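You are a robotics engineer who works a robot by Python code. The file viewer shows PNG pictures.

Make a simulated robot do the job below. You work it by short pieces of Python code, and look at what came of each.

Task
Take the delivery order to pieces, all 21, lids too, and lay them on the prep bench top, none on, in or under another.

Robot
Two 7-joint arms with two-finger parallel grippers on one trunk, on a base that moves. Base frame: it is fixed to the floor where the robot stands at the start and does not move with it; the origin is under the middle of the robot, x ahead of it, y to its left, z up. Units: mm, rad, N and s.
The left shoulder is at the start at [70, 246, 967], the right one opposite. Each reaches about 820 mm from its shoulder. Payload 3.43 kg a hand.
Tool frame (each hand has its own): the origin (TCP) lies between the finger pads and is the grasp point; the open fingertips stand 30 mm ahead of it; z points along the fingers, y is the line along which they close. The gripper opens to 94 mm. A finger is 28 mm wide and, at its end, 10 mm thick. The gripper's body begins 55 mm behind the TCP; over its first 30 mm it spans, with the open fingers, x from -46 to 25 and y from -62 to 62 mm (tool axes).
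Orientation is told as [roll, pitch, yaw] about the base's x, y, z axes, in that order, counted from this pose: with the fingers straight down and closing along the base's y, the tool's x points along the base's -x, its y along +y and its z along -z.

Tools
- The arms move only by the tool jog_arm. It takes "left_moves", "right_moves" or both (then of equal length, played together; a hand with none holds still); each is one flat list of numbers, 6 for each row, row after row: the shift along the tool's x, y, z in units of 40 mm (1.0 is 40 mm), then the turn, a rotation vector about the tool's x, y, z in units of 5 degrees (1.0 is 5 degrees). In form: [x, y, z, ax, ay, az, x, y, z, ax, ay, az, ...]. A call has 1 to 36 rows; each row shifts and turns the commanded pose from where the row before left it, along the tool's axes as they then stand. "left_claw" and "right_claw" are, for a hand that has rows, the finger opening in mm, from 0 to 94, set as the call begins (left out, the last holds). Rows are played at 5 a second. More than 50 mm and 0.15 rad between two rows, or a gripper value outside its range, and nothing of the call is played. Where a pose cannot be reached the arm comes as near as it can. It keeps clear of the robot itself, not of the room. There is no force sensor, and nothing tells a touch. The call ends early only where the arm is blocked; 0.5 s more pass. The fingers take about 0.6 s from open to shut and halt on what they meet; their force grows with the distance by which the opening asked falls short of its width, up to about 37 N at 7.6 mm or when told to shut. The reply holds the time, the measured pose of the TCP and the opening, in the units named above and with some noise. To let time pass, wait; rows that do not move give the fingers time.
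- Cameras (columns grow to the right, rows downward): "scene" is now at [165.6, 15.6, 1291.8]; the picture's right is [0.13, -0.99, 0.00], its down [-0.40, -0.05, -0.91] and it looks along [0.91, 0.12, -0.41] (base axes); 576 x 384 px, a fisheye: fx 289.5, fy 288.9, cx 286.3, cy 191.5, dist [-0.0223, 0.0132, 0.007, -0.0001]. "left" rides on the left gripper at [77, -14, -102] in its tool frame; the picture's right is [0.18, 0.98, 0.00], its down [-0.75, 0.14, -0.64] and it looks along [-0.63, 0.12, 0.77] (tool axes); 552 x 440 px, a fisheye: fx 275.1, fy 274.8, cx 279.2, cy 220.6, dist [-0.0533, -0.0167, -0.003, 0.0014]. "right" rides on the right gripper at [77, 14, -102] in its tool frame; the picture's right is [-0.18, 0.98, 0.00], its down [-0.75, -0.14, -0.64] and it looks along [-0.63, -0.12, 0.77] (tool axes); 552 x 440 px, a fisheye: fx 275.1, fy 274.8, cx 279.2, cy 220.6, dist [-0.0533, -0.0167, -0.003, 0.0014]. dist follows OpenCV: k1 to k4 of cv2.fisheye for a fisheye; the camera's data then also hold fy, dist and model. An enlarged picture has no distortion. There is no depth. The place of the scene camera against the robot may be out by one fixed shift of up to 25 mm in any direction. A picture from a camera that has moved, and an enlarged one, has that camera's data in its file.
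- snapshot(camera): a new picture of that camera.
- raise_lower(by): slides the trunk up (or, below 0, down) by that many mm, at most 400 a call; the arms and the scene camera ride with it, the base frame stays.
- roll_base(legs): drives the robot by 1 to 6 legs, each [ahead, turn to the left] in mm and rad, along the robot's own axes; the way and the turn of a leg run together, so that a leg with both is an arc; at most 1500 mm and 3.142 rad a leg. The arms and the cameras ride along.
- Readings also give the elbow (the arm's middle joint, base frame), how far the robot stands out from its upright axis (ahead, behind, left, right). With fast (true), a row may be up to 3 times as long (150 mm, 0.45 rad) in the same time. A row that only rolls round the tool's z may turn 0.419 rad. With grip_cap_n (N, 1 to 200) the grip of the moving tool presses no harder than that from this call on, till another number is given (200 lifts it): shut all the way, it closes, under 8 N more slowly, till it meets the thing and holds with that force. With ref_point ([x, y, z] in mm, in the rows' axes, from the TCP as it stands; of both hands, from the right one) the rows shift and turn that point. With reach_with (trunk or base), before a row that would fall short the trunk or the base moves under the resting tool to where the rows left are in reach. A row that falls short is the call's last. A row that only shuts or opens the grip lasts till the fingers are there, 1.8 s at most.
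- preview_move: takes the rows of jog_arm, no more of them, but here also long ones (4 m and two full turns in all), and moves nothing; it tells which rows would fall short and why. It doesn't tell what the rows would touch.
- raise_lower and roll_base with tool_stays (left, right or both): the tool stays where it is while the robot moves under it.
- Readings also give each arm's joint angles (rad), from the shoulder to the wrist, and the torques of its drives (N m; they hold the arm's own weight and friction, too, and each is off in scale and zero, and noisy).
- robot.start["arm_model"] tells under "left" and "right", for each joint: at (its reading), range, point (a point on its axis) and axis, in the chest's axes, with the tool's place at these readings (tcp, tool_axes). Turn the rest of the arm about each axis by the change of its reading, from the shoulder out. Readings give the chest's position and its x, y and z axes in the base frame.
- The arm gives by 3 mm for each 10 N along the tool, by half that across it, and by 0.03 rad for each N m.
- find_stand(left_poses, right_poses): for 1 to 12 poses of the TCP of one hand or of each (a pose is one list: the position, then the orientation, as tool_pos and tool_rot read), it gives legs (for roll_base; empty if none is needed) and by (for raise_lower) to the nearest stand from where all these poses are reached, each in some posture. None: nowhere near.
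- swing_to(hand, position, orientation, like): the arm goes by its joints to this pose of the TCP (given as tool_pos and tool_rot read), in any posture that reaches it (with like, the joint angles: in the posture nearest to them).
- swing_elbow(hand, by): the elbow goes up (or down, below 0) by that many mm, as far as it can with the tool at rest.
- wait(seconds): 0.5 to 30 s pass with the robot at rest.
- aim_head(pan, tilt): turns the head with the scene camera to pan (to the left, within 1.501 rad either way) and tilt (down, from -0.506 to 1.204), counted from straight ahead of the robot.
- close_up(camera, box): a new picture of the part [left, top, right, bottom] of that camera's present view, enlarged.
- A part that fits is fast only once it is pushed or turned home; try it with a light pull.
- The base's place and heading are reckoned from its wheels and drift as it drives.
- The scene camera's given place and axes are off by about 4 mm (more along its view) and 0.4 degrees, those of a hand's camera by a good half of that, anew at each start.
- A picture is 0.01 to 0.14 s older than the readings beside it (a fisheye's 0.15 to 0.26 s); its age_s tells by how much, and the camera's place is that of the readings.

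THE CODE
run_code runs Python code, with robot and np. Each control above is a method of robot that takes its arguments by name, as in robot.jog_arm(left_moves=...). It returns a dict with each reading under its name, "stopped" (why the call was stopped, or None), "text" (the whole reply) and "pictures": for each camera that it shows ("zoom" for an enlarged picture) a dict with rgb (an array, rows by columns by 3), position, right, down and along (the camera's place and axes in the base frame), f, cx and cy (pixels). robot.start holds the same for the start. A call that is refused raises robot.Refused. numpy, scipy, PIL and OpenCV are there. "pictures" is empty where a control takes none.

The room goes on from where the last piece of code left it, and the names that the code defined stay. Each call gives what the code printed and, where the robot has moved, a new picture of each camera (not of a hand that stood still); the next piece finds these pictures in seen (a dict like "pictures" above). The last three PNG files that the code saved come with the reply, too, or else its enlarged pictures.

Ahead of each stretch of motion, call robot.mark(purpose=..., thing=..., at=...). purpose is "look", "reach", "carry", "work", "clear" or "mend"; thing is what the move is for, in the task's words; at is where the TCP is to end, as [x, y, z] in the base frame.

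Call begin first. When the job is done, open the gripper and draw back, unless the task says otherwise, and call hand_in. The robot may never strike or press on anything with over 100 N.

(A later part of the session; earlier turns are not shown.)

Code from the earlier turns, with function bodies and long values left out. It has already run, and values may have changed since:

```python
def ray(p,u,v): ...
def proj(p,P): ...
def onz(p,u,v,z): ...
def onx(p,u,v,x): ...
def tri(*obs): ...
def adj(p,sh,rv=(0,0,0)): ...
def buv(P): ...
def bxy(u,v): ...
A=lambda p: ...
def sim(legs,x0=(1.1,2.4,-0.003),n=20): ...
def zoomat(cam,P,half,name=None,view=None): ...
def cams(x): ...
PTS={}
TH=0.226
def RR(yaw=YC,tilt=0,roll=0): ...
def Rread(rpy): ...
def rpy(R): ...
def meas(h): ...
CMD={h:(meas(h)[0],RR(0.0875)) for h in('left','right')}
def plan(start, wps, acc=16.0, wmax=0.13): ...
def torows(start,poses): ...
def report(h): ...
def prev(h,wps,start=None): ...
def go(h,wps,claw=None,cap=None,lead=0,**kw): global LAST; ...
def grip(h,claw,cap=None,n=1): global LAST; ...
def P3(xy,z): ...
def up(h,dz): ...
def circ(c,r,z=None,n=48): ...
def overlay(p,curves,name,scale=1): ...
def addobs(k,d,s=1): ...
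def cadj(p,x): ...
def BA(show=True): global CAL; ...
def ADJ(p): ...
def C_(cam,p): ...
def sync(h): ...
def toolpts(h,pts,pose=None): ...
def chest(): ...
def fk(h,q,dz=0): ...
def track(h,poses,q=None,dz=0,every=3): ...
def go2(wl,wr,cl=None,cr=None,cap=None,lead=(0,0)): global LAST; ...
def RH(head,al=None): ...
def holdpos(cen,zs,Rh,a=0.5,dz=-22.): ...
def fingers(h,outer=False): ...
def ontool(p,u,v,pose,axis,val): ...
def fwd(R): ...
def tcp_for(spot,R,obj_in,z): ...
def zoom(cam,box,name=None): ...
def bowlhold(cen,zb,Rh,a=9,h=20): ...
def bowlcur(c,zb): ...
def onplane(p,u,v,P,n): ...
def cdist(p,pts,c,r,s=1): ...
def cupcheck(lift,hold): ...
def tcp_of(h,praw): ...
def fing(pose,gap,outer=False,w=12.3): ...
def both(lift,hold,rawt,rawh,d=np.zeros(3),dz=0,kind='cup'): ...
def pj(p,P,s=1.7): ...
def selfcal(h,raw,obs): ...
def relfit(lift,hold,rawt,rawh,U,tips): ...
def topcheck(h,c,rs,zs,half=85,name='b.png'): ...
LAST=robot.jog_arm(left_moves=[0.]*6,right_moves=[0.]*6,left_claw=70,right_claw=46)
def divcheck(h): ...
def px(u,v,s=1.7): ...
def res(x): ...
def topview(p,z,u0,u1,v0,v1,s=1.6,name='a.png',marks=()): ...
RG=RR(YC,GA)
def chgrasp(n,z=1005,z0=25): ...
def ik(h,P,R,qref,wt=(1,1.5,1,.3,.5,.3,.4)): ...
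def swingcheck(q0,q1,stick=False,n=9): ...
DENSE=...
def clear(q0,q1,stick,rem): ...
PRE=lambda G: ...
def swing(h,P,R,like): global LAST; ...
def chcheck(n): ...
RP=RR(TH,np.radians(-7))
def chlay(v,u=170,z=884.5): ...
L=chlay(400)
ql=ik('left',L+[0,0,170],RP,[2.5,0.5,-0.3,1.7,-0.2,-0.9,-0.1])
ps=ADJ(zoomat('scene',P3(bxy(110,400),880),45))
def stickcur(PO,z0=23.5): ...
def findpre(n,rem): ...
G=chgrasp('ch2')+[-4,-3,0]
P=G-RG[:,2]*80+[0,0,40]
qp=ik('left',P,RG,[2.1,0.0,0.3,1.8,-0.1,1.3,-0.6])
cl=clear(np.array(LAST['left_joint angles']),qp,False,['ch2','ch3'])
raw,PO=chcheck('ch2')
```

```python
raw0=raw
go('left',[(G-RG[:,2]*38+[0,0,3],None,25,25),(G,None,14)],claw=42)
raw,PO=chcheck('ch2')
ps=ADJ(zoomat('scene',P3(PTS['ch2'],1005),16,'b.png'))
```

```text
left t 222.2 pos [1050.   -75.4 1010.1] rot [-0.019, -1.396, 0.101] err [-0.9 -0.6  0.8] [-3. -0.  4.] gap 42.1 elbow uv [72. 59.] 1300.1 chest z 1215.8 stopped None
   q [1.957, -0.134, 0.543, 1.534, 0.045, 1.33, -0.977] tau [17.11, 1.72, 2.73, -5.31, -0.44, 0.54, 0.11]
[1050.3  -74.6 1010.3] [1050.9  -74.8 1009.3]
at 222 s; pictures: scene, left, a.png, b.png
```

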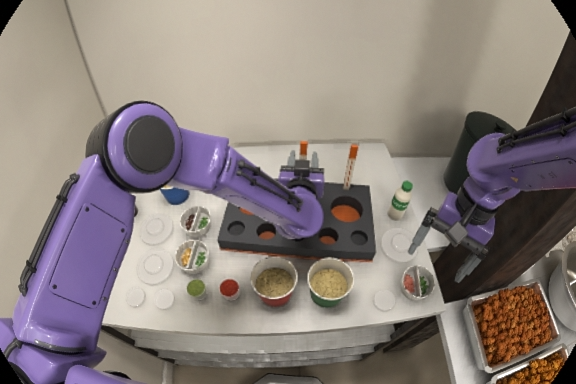

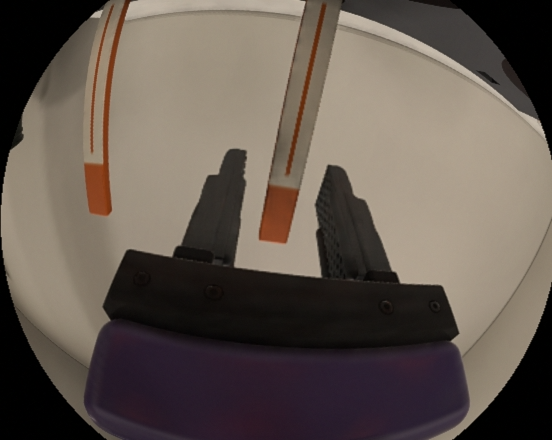

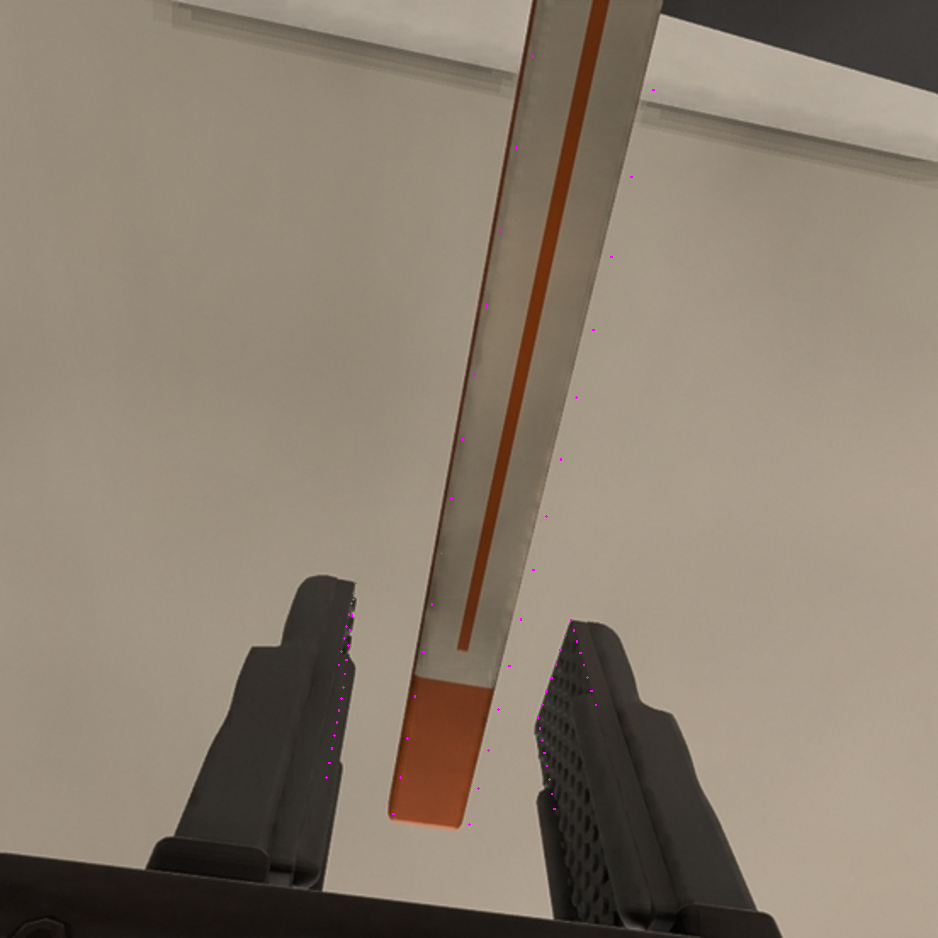

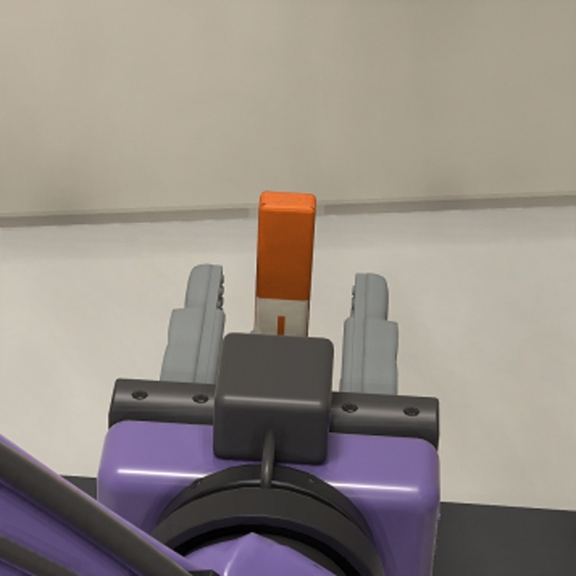

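```python
def depth(raw,PO,ps,tipmid,bandh,bands):
    g=LAST['left_finger_gap']/2+.8;tp=toolpts(None,[(-12.3,g,30),(-12.3,-g,30)],PO)
    o,dd=ray(ps,*tipmid);w_=np.mean(tp,0)-o;shift=w_-dd*(w_@dd)
    X,e=tri((C_('left',raw),*px(*bandh)),(adj(ps,shift),*bands));t=PO[1].T@(X-PO[0]);print('front face in tool',t,e);return t
t=depth(raw,PO,ps,(289,269),(454,683),(282,299))
assert 17<t[2]<23.5 and abs(t[1])<3
grip('left',0,cap=22)
assert 14<LAST['left_finger_gap']<20
def carrystick(v,rem):
    G=CMD['left'][0];L=chlay(v)
    go('left',[(G+[0,0,45],None,12,5),(G+[-8,0,115],None,30)])
    ql=ik('left',L+[0,0,170],RP,[2.5,0.5,-0.3,1.7,-0.2,-0.9,-0.1]);cl=clear(np.array(LAST['left_joint angles']),ql,True,rem);print(cl)
    assert min(cl.values(),default=99)>25 and 14<LAST['left_finger_gap']<20
    swing('left',L+[0,0,170],RP,ql)
    go('left',[(L+[0,0,25],None,35,5),(L+[0,0,8],None,14,3),(L+[0,0,0.7],None,4)])
    raw=zoom('left',[150,0,420,260],'a.png')
    zoomat('scene',P3(bxy(110,v),870),45,'b.png')
robot.mark(purpose="carry",thing="middle chopsticks",at=chlay(361).tolist())
carrystick(361,['ch3'])
```

```text
front face in tool [-3.7  1.3 25.2] [0.4, 0.4]
Traceback (most recent call last):
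  File "code105", line 6, in <module>
    assert 17<t[2]<23.5 and abs(t[1])<3
           ^^^^^^^^^^^^^^^^^^^^^^^^^^^^
AssertionError
at 222 s; pictures: none, as the robot has not moved
```

```python
go('left',[(CMD['left'][0]+RG[:,2]*4.5+[0,1,0],None,4)],claw=0,cap=22)
if LAST['left_finger_gap']>20: grip('left',0)
assert 14<LAST['left_finger_gap']<20
def carrystick(v,rem):
    G=CMD['left'][0];L=chlay(v)
    go('left',[(G+[0,0,45],None,12,5),(G+[-8,0,115],None,30)])
    ql=ik('left',L+[0,0,170],RP,[2.5,0.5,-0.3,1.7,-0.2,-0.9,-0.1]);cl=clear(np.array(LAST['left_joint angles']),ql,True,rem);print(cl)
    assert min(cl.values(),default=99)>25 and 14<LAST['left_finger_gap']<20
    swing('left',L+[0,0,170],RP,ql)
    go('left',[(L+[0,0,25],None,35,5),(L+[0,0,8],None,14,3),(L+[0,0,0.7],None,4)])
    raw=zoom('left',[150,0,420,260],'a.png')
    zoomat('scene',P3(bxy(110,v),870),45,'b.png')
robot.mark(purpose="carry",thing="middle chopsticks",at=chlay(361).tolist())
carrystick(361,['ch3'])
```

```text
left t 223.2 pos [1055.4  -74.2 1008.7] rot [-0.019, -1.396, 0.101] err [ 0.  -0.7  0.1] [-3. -0.  4.] gap 19.4 elbow uv [71. 59.] 1296.3 chest z 1215.8 stopped None
   q [1.948, -0.131, 0.541, 1.515, 0.045, 1.311, -0.976] tau [16.94, 0.36, 3.32, -5.59, -0.31, 0.52, 0.0]
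left t 225.2 pos [1046.2  -74.6 1123.3] rot [-0.019, -1.396, 0.099] err [-1.2 -1.1 -0.3] [-3. -0.  2.] gap 17.0 elbow uv [44. 87.] 1376.7 chest z 1215.8 stopped None
   q [2.239, -0.03, 0.649, 1.688, 0.227, 1.223, -1.093] tau [17.07, 1.65, 3.55, -6.02, -0.51, 0.6, 0.04]
{'floor': 51}
left t 228.5 pos [ 751.9  391.5 1053.8] rot [0.0, 0.125, 0.225] err [-0.4 -0.9 -0.7] [-1.  3. -1.] gap 17.0 elbow uv [-62. 270.] 1445.0 chest z 1216.3 stopped None
   q [2.784, 0.457, -0.49, 1.78, -0.016, -1.122, 0.026] tau [11.66, -9.35, 1.71, -6.42, 0.01, 0.07, -0.02]
left t 230.5 pos [752.3 391.6 885.3] rot [0.002, 0.123, 0.223] err [ 0.  -0.8  0.1] [ 2.  1. -3.] gap 17.0 elbow uv [ 18. 297.] 1354.0 chest z 1216.3 stopped None
   q [2.321, 0.616, -0.342, 1.681, -0.15, -0.717, -0.068] tau [12.71, -8.02, 0.57, -4.96, 0.1, -0.02, 0.03]
at 231 s; pictures: scene, left, a.png, b.png
```

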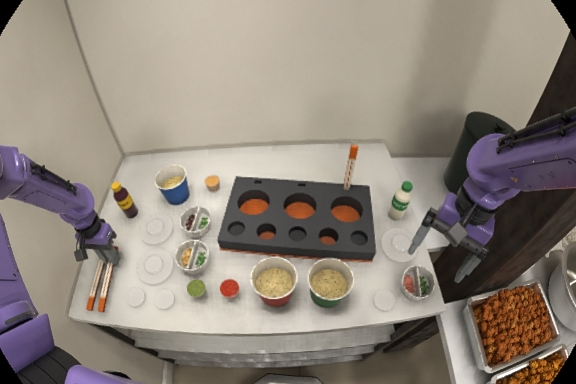

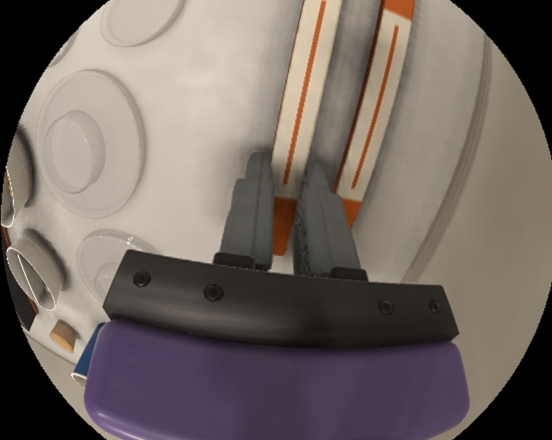

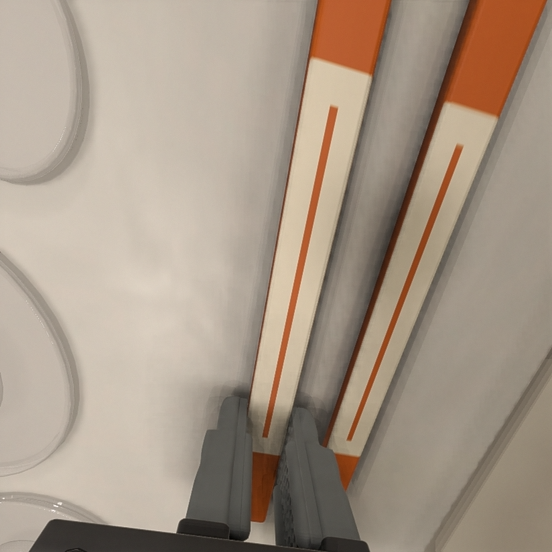

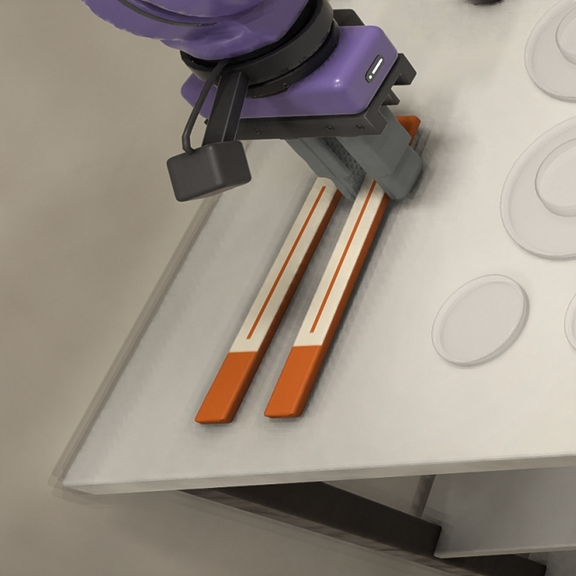

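```python
robot.mark(purpose="clear",thing="middle chopsticks",at=up('left',170).tolist())
go('left',[(up('left',-1.5),None,3)],claw=28)
raw=zoom('left',[150,0,420,260],'a.png')
rp,rR=meas('right');RH_=np.array([(x,y,z) for x in(-14,14) for y in(-68,68) for z in(33,0,-55)]+[(x,y,z) for x in(-46,25) for y in(-75,75) for z in(-55,-112)]+[(100,y,z) for y in(-6,34) for z in(-85,-125)])@rR.T+rp
def toright(q):
    p,R,pts,_=fk('left',q);H=DENSE@R.T+p;return int(min(np.linalg.norm(H-x,axis=1).min() for x in RH_))
findpre('ch3',['ch3'])
G=chgrasp('ch3')+[-3,-3,0]
for P in(G-RG[:,2]*90+[0,0,45],G):print(toright(ik('left',P,RG,[2.1,0.0,0.3,1.8,-0.1,1.3,-0.6])))
```

```text
left t 231.1 pos [753.4 391.7 883.7] rot [0.002, 0.123, 0.223] err [ 1.1 -0.7  0. ] [ 2.  1. -3.] gap 28.2 elbow uv [ 20. 295.] 1353.0 chest z 1216.3 stopped None
   q [2.316, 0.616, -0.339, 1.677, -0.15, -0.717, -0.068] tau [12.66, -8.24, 0.48, -5.23, 0.09, 0.01, 0.01]
[0, -15, 170] 70 10 {'green': 27, 'ch3': 7, 'floor': 52} [1.93, -0.33, 0.77, 1.47, 0.14, 1.56, -1.25]
[0, -15, 170] 90 15 {'green': 30, 'ch3': 20} [1.97, -0.32, 0.8, 1.55, 0.13, 1.62, -1.27]
[0, -15, 170] 60 55 {'ch3': 20} [2.03, -0.29, 0.81, 1.5, 0.23, 1.5, -1.28]
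[0, -15, 170] 80 40 {'green': 54, 'ch3': 18} [2.02, -0.3, 0.82, 1.55, 0.18, 1.57, -1.28]
[0, -15, 170] 110 25 {'green': 40, 'ch3': 33} [2.02, -0.3, 0.85, 1.63, 0.13, 1.69, -1.29]
[-10, -60, 170] 70 10 {'green': 27, 'ch3': 9, 'floor': 52} [1.93, -0.33, 0.77, 1.47, 0.14, 1.56, -1.25]
[-10, -60, 170] 90 15 {'green': 30, 'ch3': 23} [1.97, -0.32, 0.8, 1.55, 0.13, 1.62, -1.27]
[-10, -60, 170] 60 55 {'ch3': 18} [2.03, -0.29, 0.81, 1.5, 0.23, 1.5, -1.28]
[-10, -60, 170] 80 40 {'green': 54, 'ch3': 22} [2.02, -0.3, 0.82, 1.55, 0.18, 1.57, -1.28]
[-10, -60, 170] 110 25 {'green': 40, 'ch3': 39} [2.02, -0.3, 0.85, 1.63, 0.13, 1.69, -1.29]
[0, -120, 175] 70 10 {'green': 27, 'ch3': 13, 'floor': 52} [1.93, -0.33, 0.77, 1.47, 0.14, 1.56, -1.25]
[0, -120, 175] 90 15 {'green': 30, 'ch3': 27} [1.97, -0.32, 0.8, 1.55, 0.13, 1.62, -1.27]
[0, -120, 175] 60 55 {'ch3': 18} [2.03, -0.29, 0.81, 1.5, 0.23, 1.5, -1.28]
[0, -120, 175] 80 40 {'green': 54, 'ch3': 28} [2.02, -0.3, 0.82, 1.55, 0.18, 1.57, -1.28]
[0, -120, 175] 110 25 {'green': 40, 'ch3': 42} [2.02, -0.3, 0.85, 1.63, 0.13, 1.69, -1.29]
34
57
at 231 s; pictures: scene, left, a.png
```

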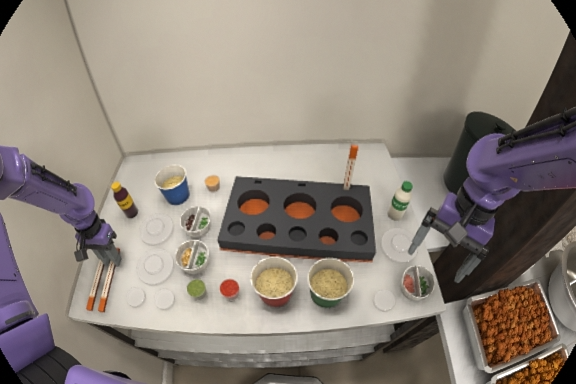

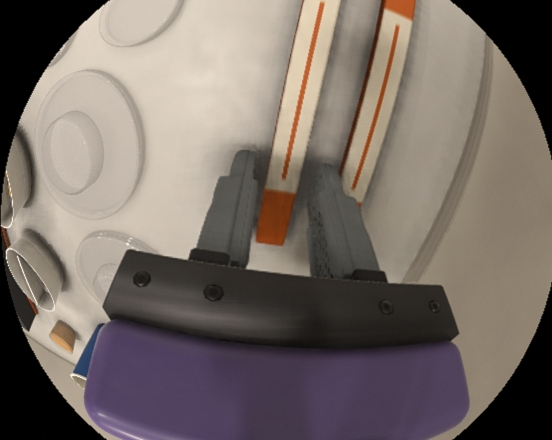

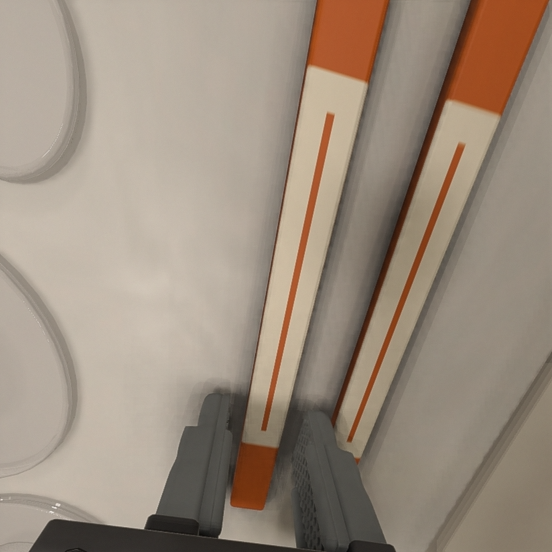

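```python
G=chgrasp('ch3')+[-2.5,-3,0]
robot.mark(purpose="reach",thing="right chopsticks",at=G.tolist())
P=G-RG[:,2]*90+[0,10,38];qp=ik('left',P,RG,[2.1,0.0,0.3,1.8,-0.1,1.3,-0.6])
wc=fk('left',qp)[2][5];print('wrist centre to right hand',np.linalg.norm(RH_-wc,axis=1).min(),toright(qp))
w=[(up('left',60),None,30,30),(CMD['left'][0]+[0,-120,175],None,42)]
qc=track('left',plan(CMD['left'],w),every=0);cl=clear(qc,qp,False,['ch3']);print(cl);assert min(cl.values(),default=99)>28
go('left',w)
cl=clear(np.array(LAST['left_joint angles']),qp,False,['ch3']);print(cl);assert min(cl.values(),default=99)>25
swing('left',P,RG,qp)
raw,PO=chcheck('ch3')
```

```text
wrist centre to right hand 91.80184636977509 44
{'green': 53, 'ch3': 38}
left t 233.2 pos [ 751.2  272.5 1058.3] rot [0.005, 0.121, 0.226] err [-1.1  0.1 -0.4] [ 5. -0. -1.] gap 28.2 elbow uv [-77. 216.] 1471.2 chest z 1215.9 stopped None
   q [2.864, 0.258, -0.325, 2.072, 0.026, -0.997, 0.192] tau [9.94, -6.87, 0.08, -6.53, 0.14, 0.01, 0.07]
{'green': 52, 'ch3': 38}
left t 236.6 pos [ 972.6 -194.5 1064.3] rot [-0.003, -1.4, 0.079] err [-0.3 -0.6  1.3] [-0. -4. -2.] gap 28.2 elbow uv [56. 28.] 1308.4 chest z 1218.4 stopped None
   q [1.974, -0.218, 0.876, 1.609, 0.066, 1.658, -1.351] tau [14.76, 2.03, 4.78, -4.25, -0.73, 0.39, 0.02]
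[ 972.1 -194.6 1063.6] [ 972.9 -193.9 1063. ]
at 237 s; pictures: scene, left, a.png
```

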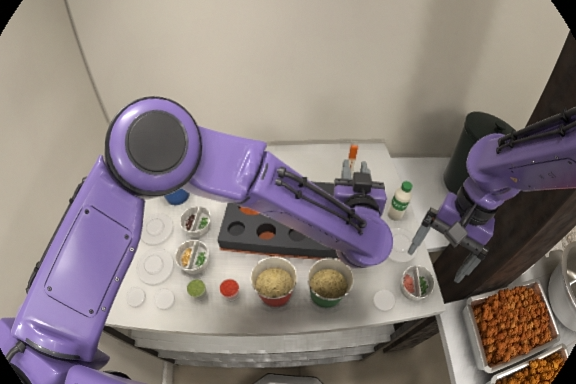

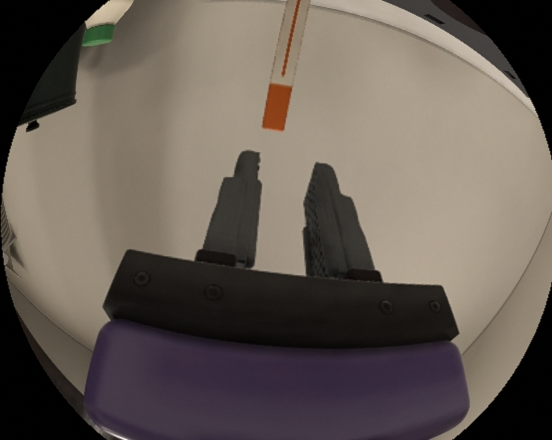

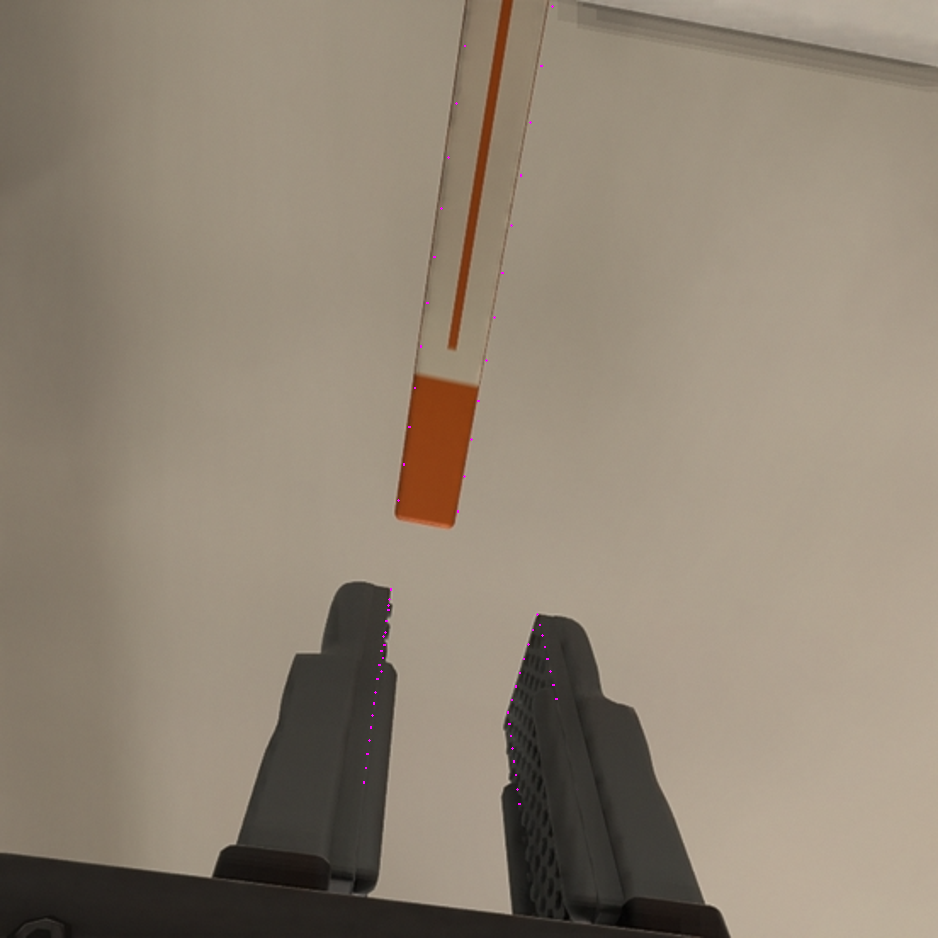

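```python
print(G, chgrasp('ch3'), RG, chlay(324))
print(CMD)
```

```text
[1061.2 -197.  1009.3] [1063.7 -194.  1009.3] [[-0.2 -0.1  1. ]
 [-0.   1.   0.1]
 [-1.  -0.  -0.2]] [760.6 356.4 884.5]
{'left': (array([ 972.9, -193.9, 1063. ]), array([[-0.2, -0.1,  1. ],
       [-0. ,  1. ,  0.1],
       [-1. , -0. , -0.2]])), 'right': (array([ 800., -360., 1070.]), array([[-0.9,  0.5, -0.2],
       [ 0.5,  0.9,  0.1],
       [ 0.2,  0. , -1. ]]))}
at 237 s; pictures: none, as the robot has not moved
```

```python
G=chgrasp('ch3')+[-2,0,0]
robot.mark(purpose="reach",thing="right chopsticks",at=G.tolist())
go('left',[(G-RG[:,2]*38+[0,0,3],None,25,25),(G,None,14)],claw=42)
raw,PO=chcheck('ch3')
```

```text
left t 238.2 pos [1061.6 -193.4 1009.4] rot [-0.001, -1.4, 0.078] err [-0.1  0.6  0.1] [ 0. -4. -1.] gap 41.5 elbow uv [66. 11.] 1231.7 chest z 1218.4 stopped None
   q [1.696, -0.281, 0.798, 1.141, 0.052, 1.367, -1.325] tau [17.26, -0.54, 4.02, -4.89, -0.75, 0.34, -0.02]
[1061.2 -193.1 1007.8] [1061.7 -194.  1009.3]
at 238 s; pictures: scene, left, a.png
```

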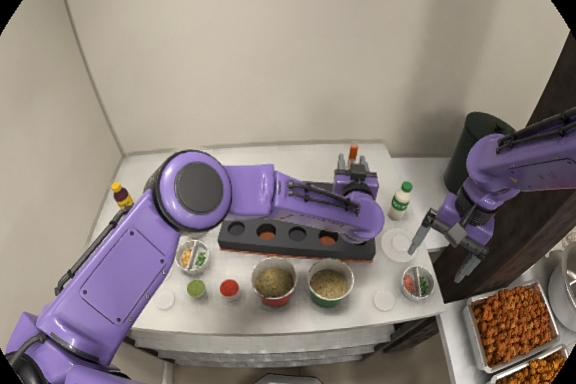

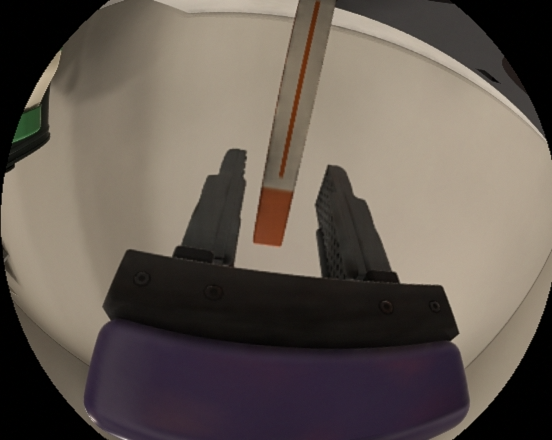

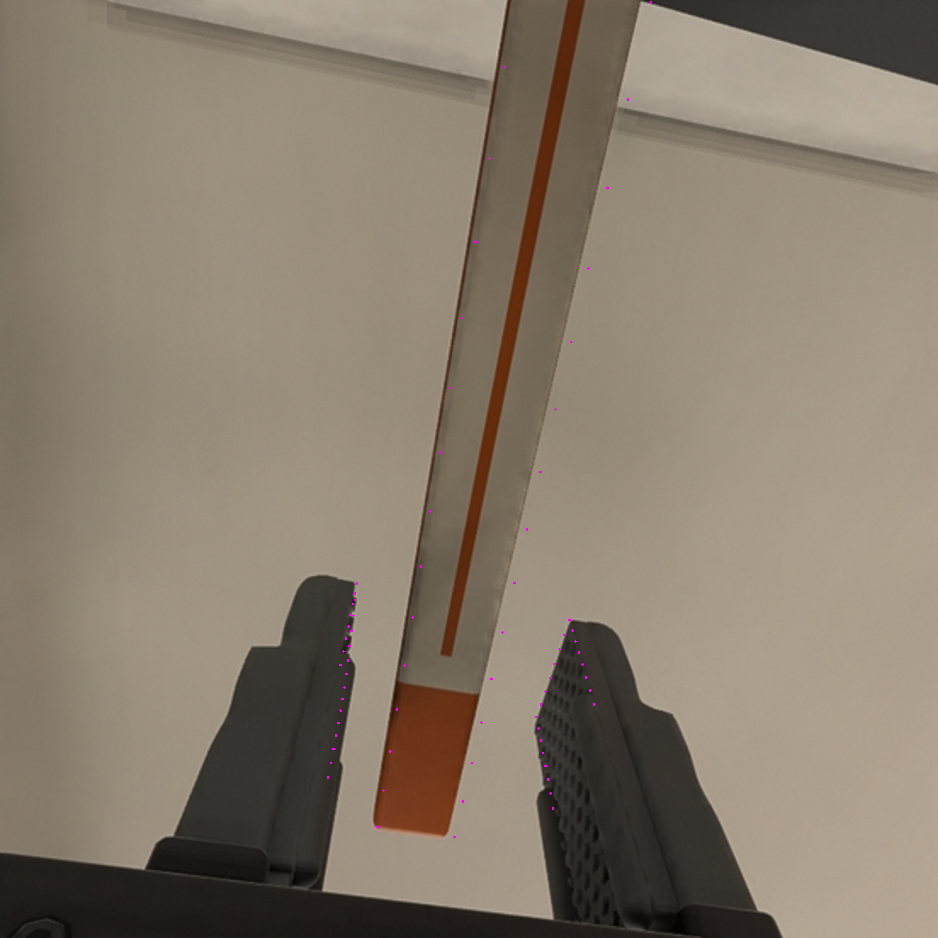

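```python
go('left',[(G+RG[:,2]*2.2+[0,-2,0],None,4)],claw=0,cap=22)
raw,PO=chcheck('ch3')
```

```text
left t 239.4 pos [1063.1 -197.5 1009. ] rot [0.004, -1.397, 0.075] err [-0.8 -1.7  0. ] [ 1. -1.  1.] gap 17.0 elbow uv [62.  9.] 1229.2 chest z 1218.4 stopped None
   q [1.689, -0.288, 0.801, 1.122, 0.058, 1.356, -1.33] tau [17.28, -0.15, 4.22, -5.1, -0.74, 0.37, 0.01]
[1062.9 -195.9 1009.9] [1063.9 -195.8 1009. ]
at 239 s; pictures: scene, left, a.png
```

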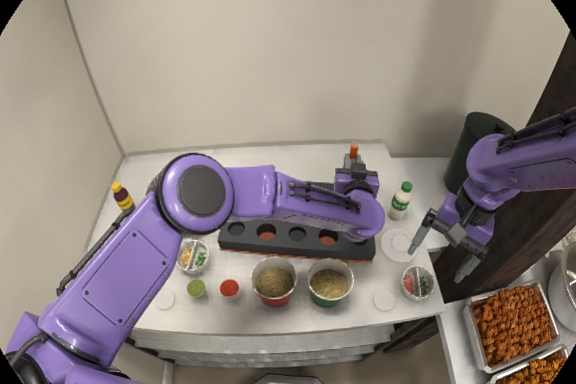

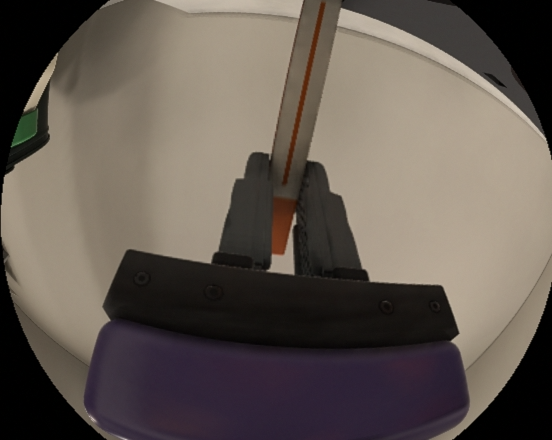

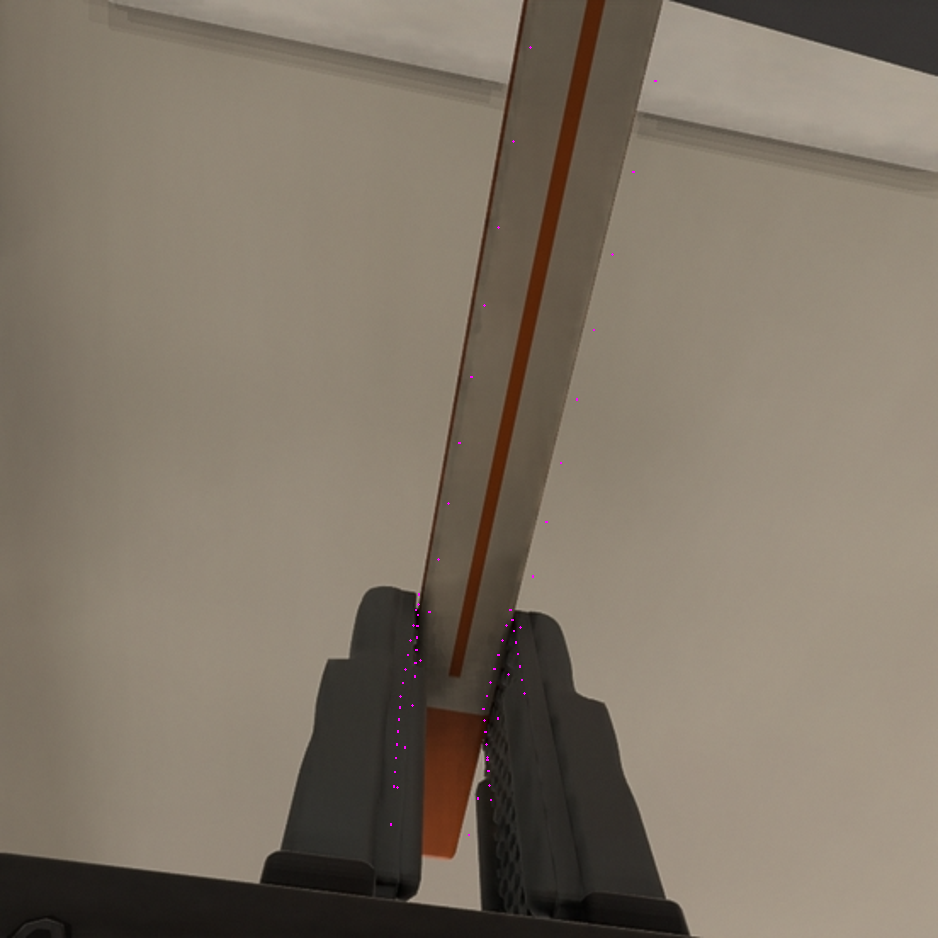

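```python
robot.mark(purpose="carry",thing="right chopsticks",at=chlay(324).tolist())
carrystick(324,[])
```

```text
left t 241.2 pos [1056.5 -195.7 1123.4] rot [0.004, -1.397, 0.075] err [ 0.6  0.1 -0.6] [ 1. -1.  1.] gap 17.0 elbow uv [61. 36.] 1301.8 chest z 1214.9 stopped None
   q [1.95, -0.178, 0.956, 1.326, 0.19, 1.389, -1.491] tau [16.78, 1.77, 5.03, -5.9, -0.83, 0.2, 0.1]
{'floor': 53}
left t 245.3 pos [ 760.2  357.4 1054.2] rot [0.002, 0.125, 0.228] err [-0.4  1.  -0.3] [1. 3. 2.] gap 17.0 elbow uv [-63. 263.] 1448.7 chest z 1217.0 stopped None
   q [2.803, 0.429, -0.422, 1.852, -0.044, -1.1, 0.119] tau [11.16, -9.5, 1.61, -6.49, 0.14, 0.01, 0.02]
left t 247.3 pos [761.7 356.2 884.4] rot [-0.001, 0.125, 0.223] err [ 1.1 -0.2 -0.8] [-2.  3. -3.] gap 17.0 elbow uv [ 22. 283.] 1360.2 chest z 1217.0 stopped None
   q [2.321, 0.562, -0.29, 1.749, -0.185, -0.682, 0.026] tau [13.32, -7.59, -0.02, -4.04, 0.03, 0.25, -0.04]
at 247 s; pictures: scene, left, a.png, b.png
```

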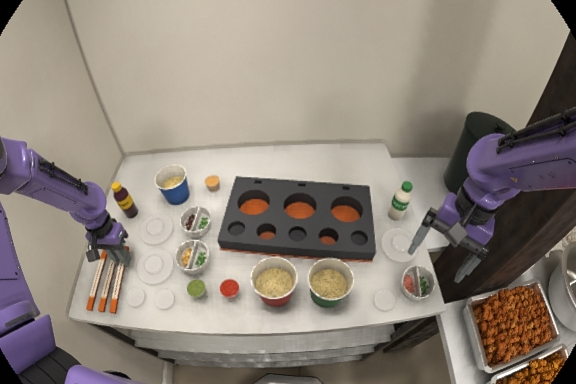

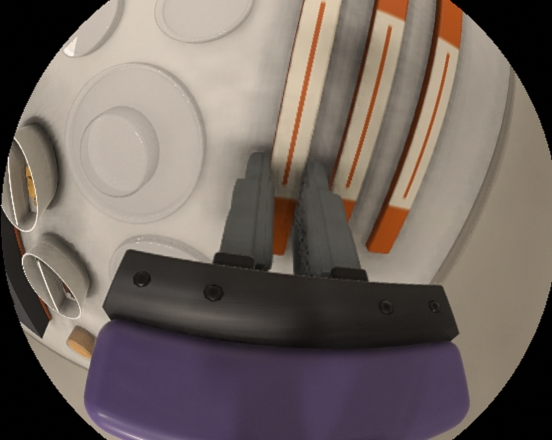

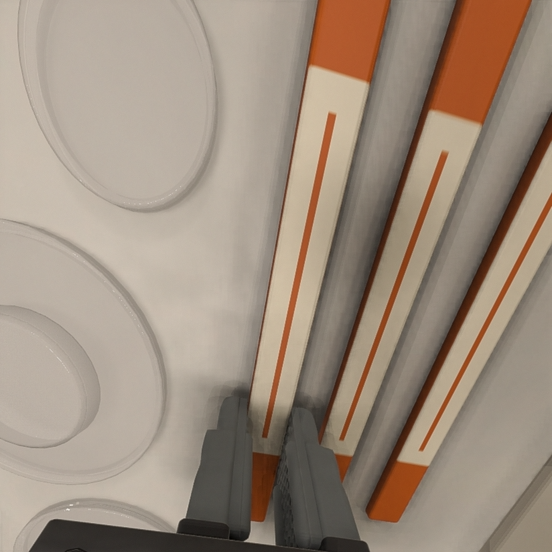

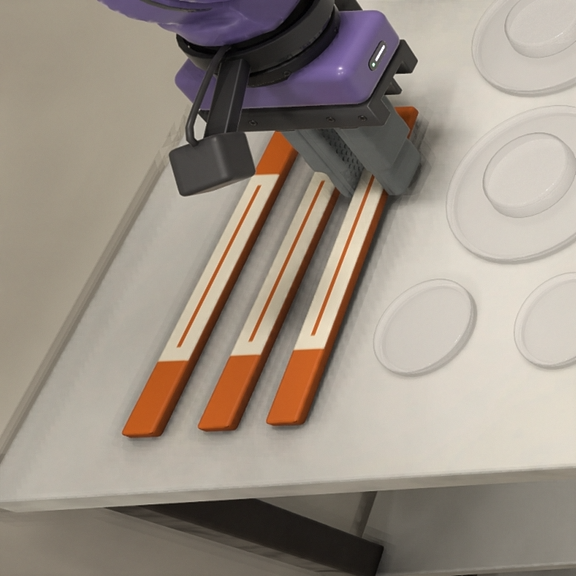

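```python
robot.mark(purpose="clear",thing="right chopsticks",at=up('left',190).tolist())
go('left',[(up('left',-1.5),None,3)],claw=27)
go('left',[(up('left',40),None,20,8),(up('left',80),None,30)])
go('left',[(up('left',110)+[-40,30,0],None,35)],claw=80)
```

```text
left t 248.0 pos [761.1 354.9 884.9] rot [-0.001, 0.125, 0.225] err [ 0.5 -1.5  1.2] [-2.  3. -1.] gap 27.3 elbow uv [ 26. 281.] 1358.3 chest z 1217.0 stopped None
   q [2.318, 0.564, -0.288, 1.747, -0.185, -0.681, 0.024] tau [13.82, -7.28, 0.33, -4.24, 0.0, 0.07, -0.07]
left t 249.5 pos [760.6 356.  964.4] rot [-0.001, 0.124, 0.227] err [ 0.  -0.4  0.7] [-1.  2.  1.] gap 27.3 elbow uv [-13. 275.] 1409.6 chest z 1216.7 stopped None
   q [2.574, 0.511, -0.372, 1.831, -0.147, -0.857, 0.073] tau [12.47, -9.28, 0.89, -5.56, 0.17, 0.0, 0.02]
left t 251.3 pos [ 719.2  385.9 1074.1] rot [-0.001, 0.122, 0.227] err [-1.4 -0.5  0.4] [-1. -0.  1.] gap 80.0 elbow uv [-89. 259.] 1463.1 chest z 1216.1 stopped None
   q [2.897, 0.396, -0.576, 1.888, 0.007, -1.122, -0.023] tau [9.2, -10.24, 0.41, -6.65, 0.14, -0.05, 0.05]
at 251 s; pictures: scene, left
```

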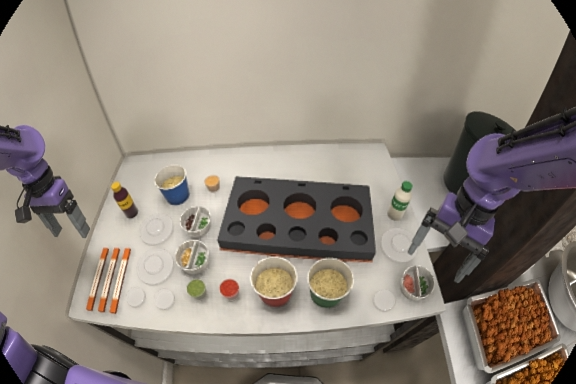

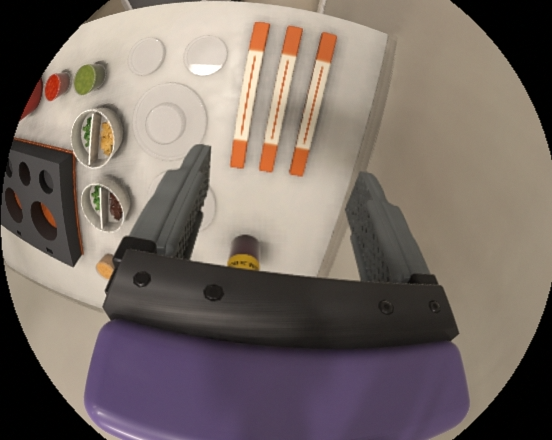

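```python
p1=zoom('scene',[70,150,250,330],'a.png')
p2=zoom('scene',[205,150,385,330],'b.png')
p3=zoom('scene',[320,160,480,320],'c.png')
```

```text
at 251 s; pictures: a.png, b.png, c.png
```

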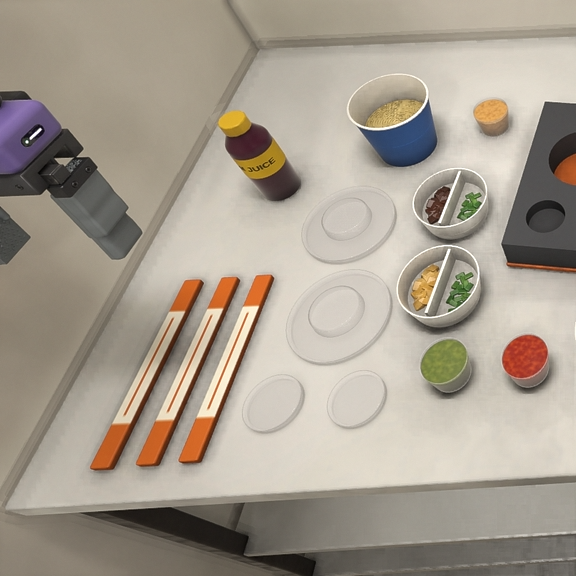

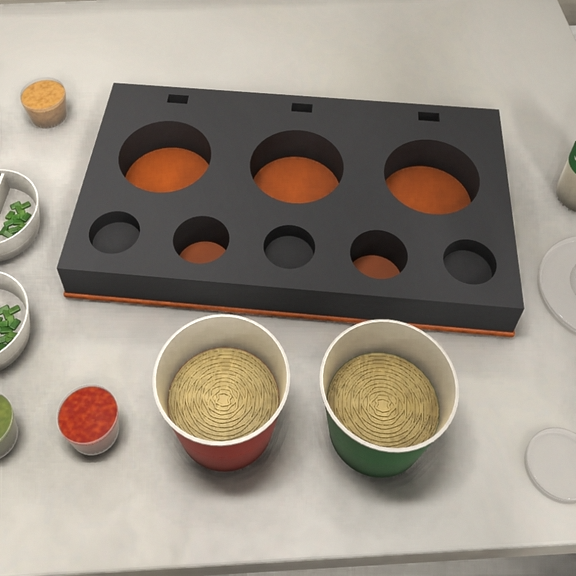

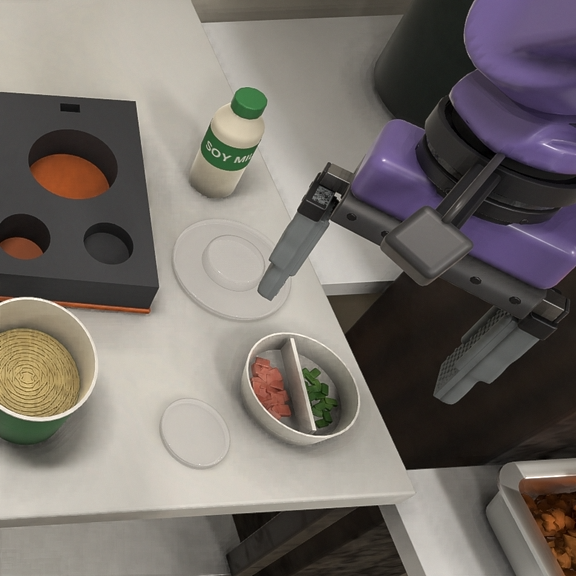

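```python
p1=zoom('scene',[178,262,250,312],'a.png')
p2=zoom('left',[60,20,260,240],'b.png')
p3=zoom('right',[60,0,500,330],'c.png')
```

```text
at 251 s; pictures: a.png, b.png, c.png
```

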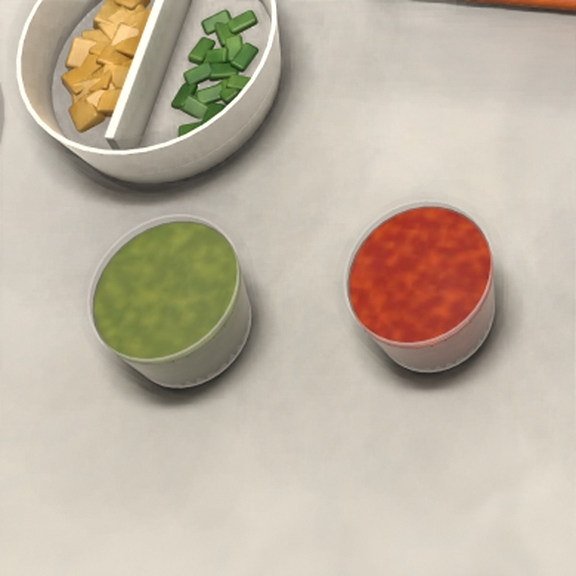

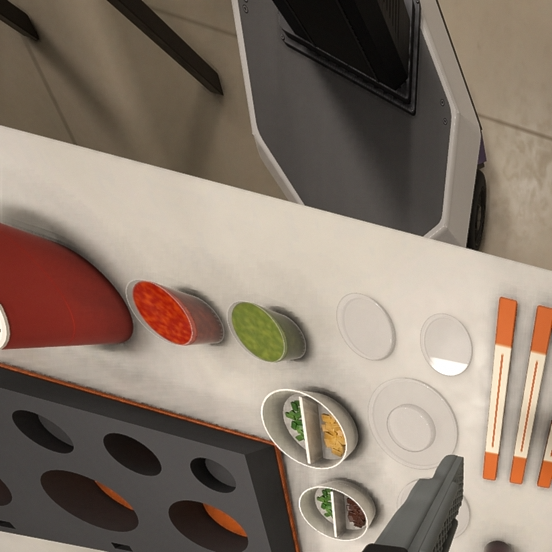

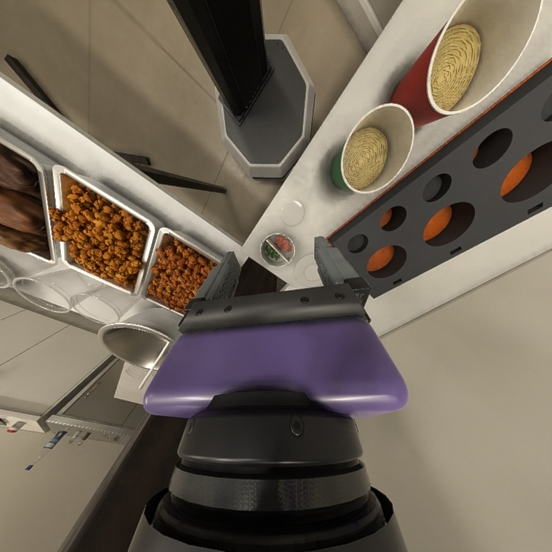

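```python
p3=zoom('right',[200,120,380,300],'a.png')
p1=zoom('scene',[190,165,240,205],'b.png')
```

```text
at 251 s; pictures: a.png, b.png
```

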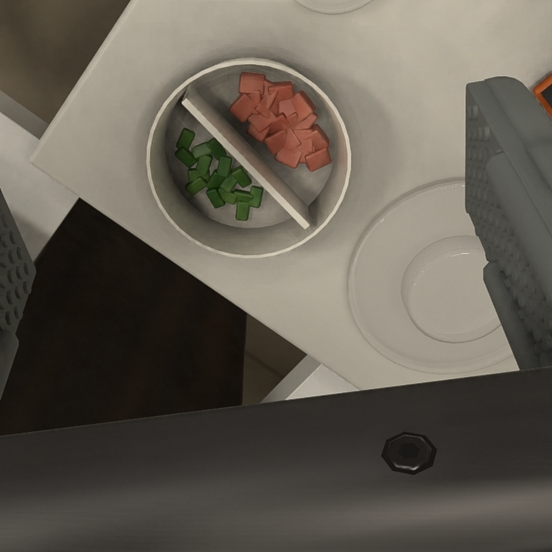

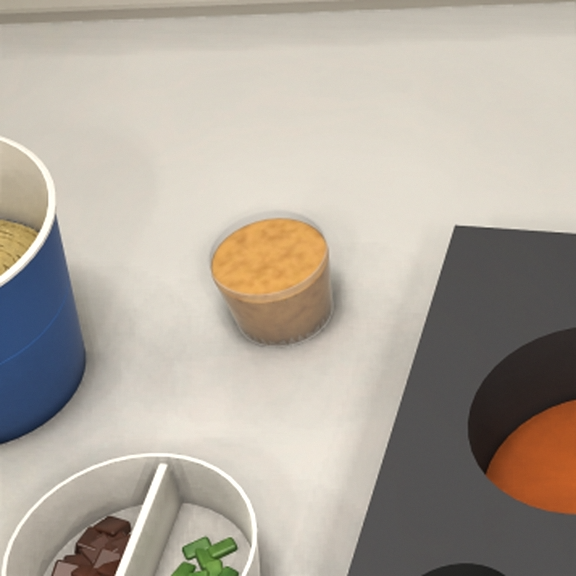

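Request:
hand_in()

```text
Handed in.
```

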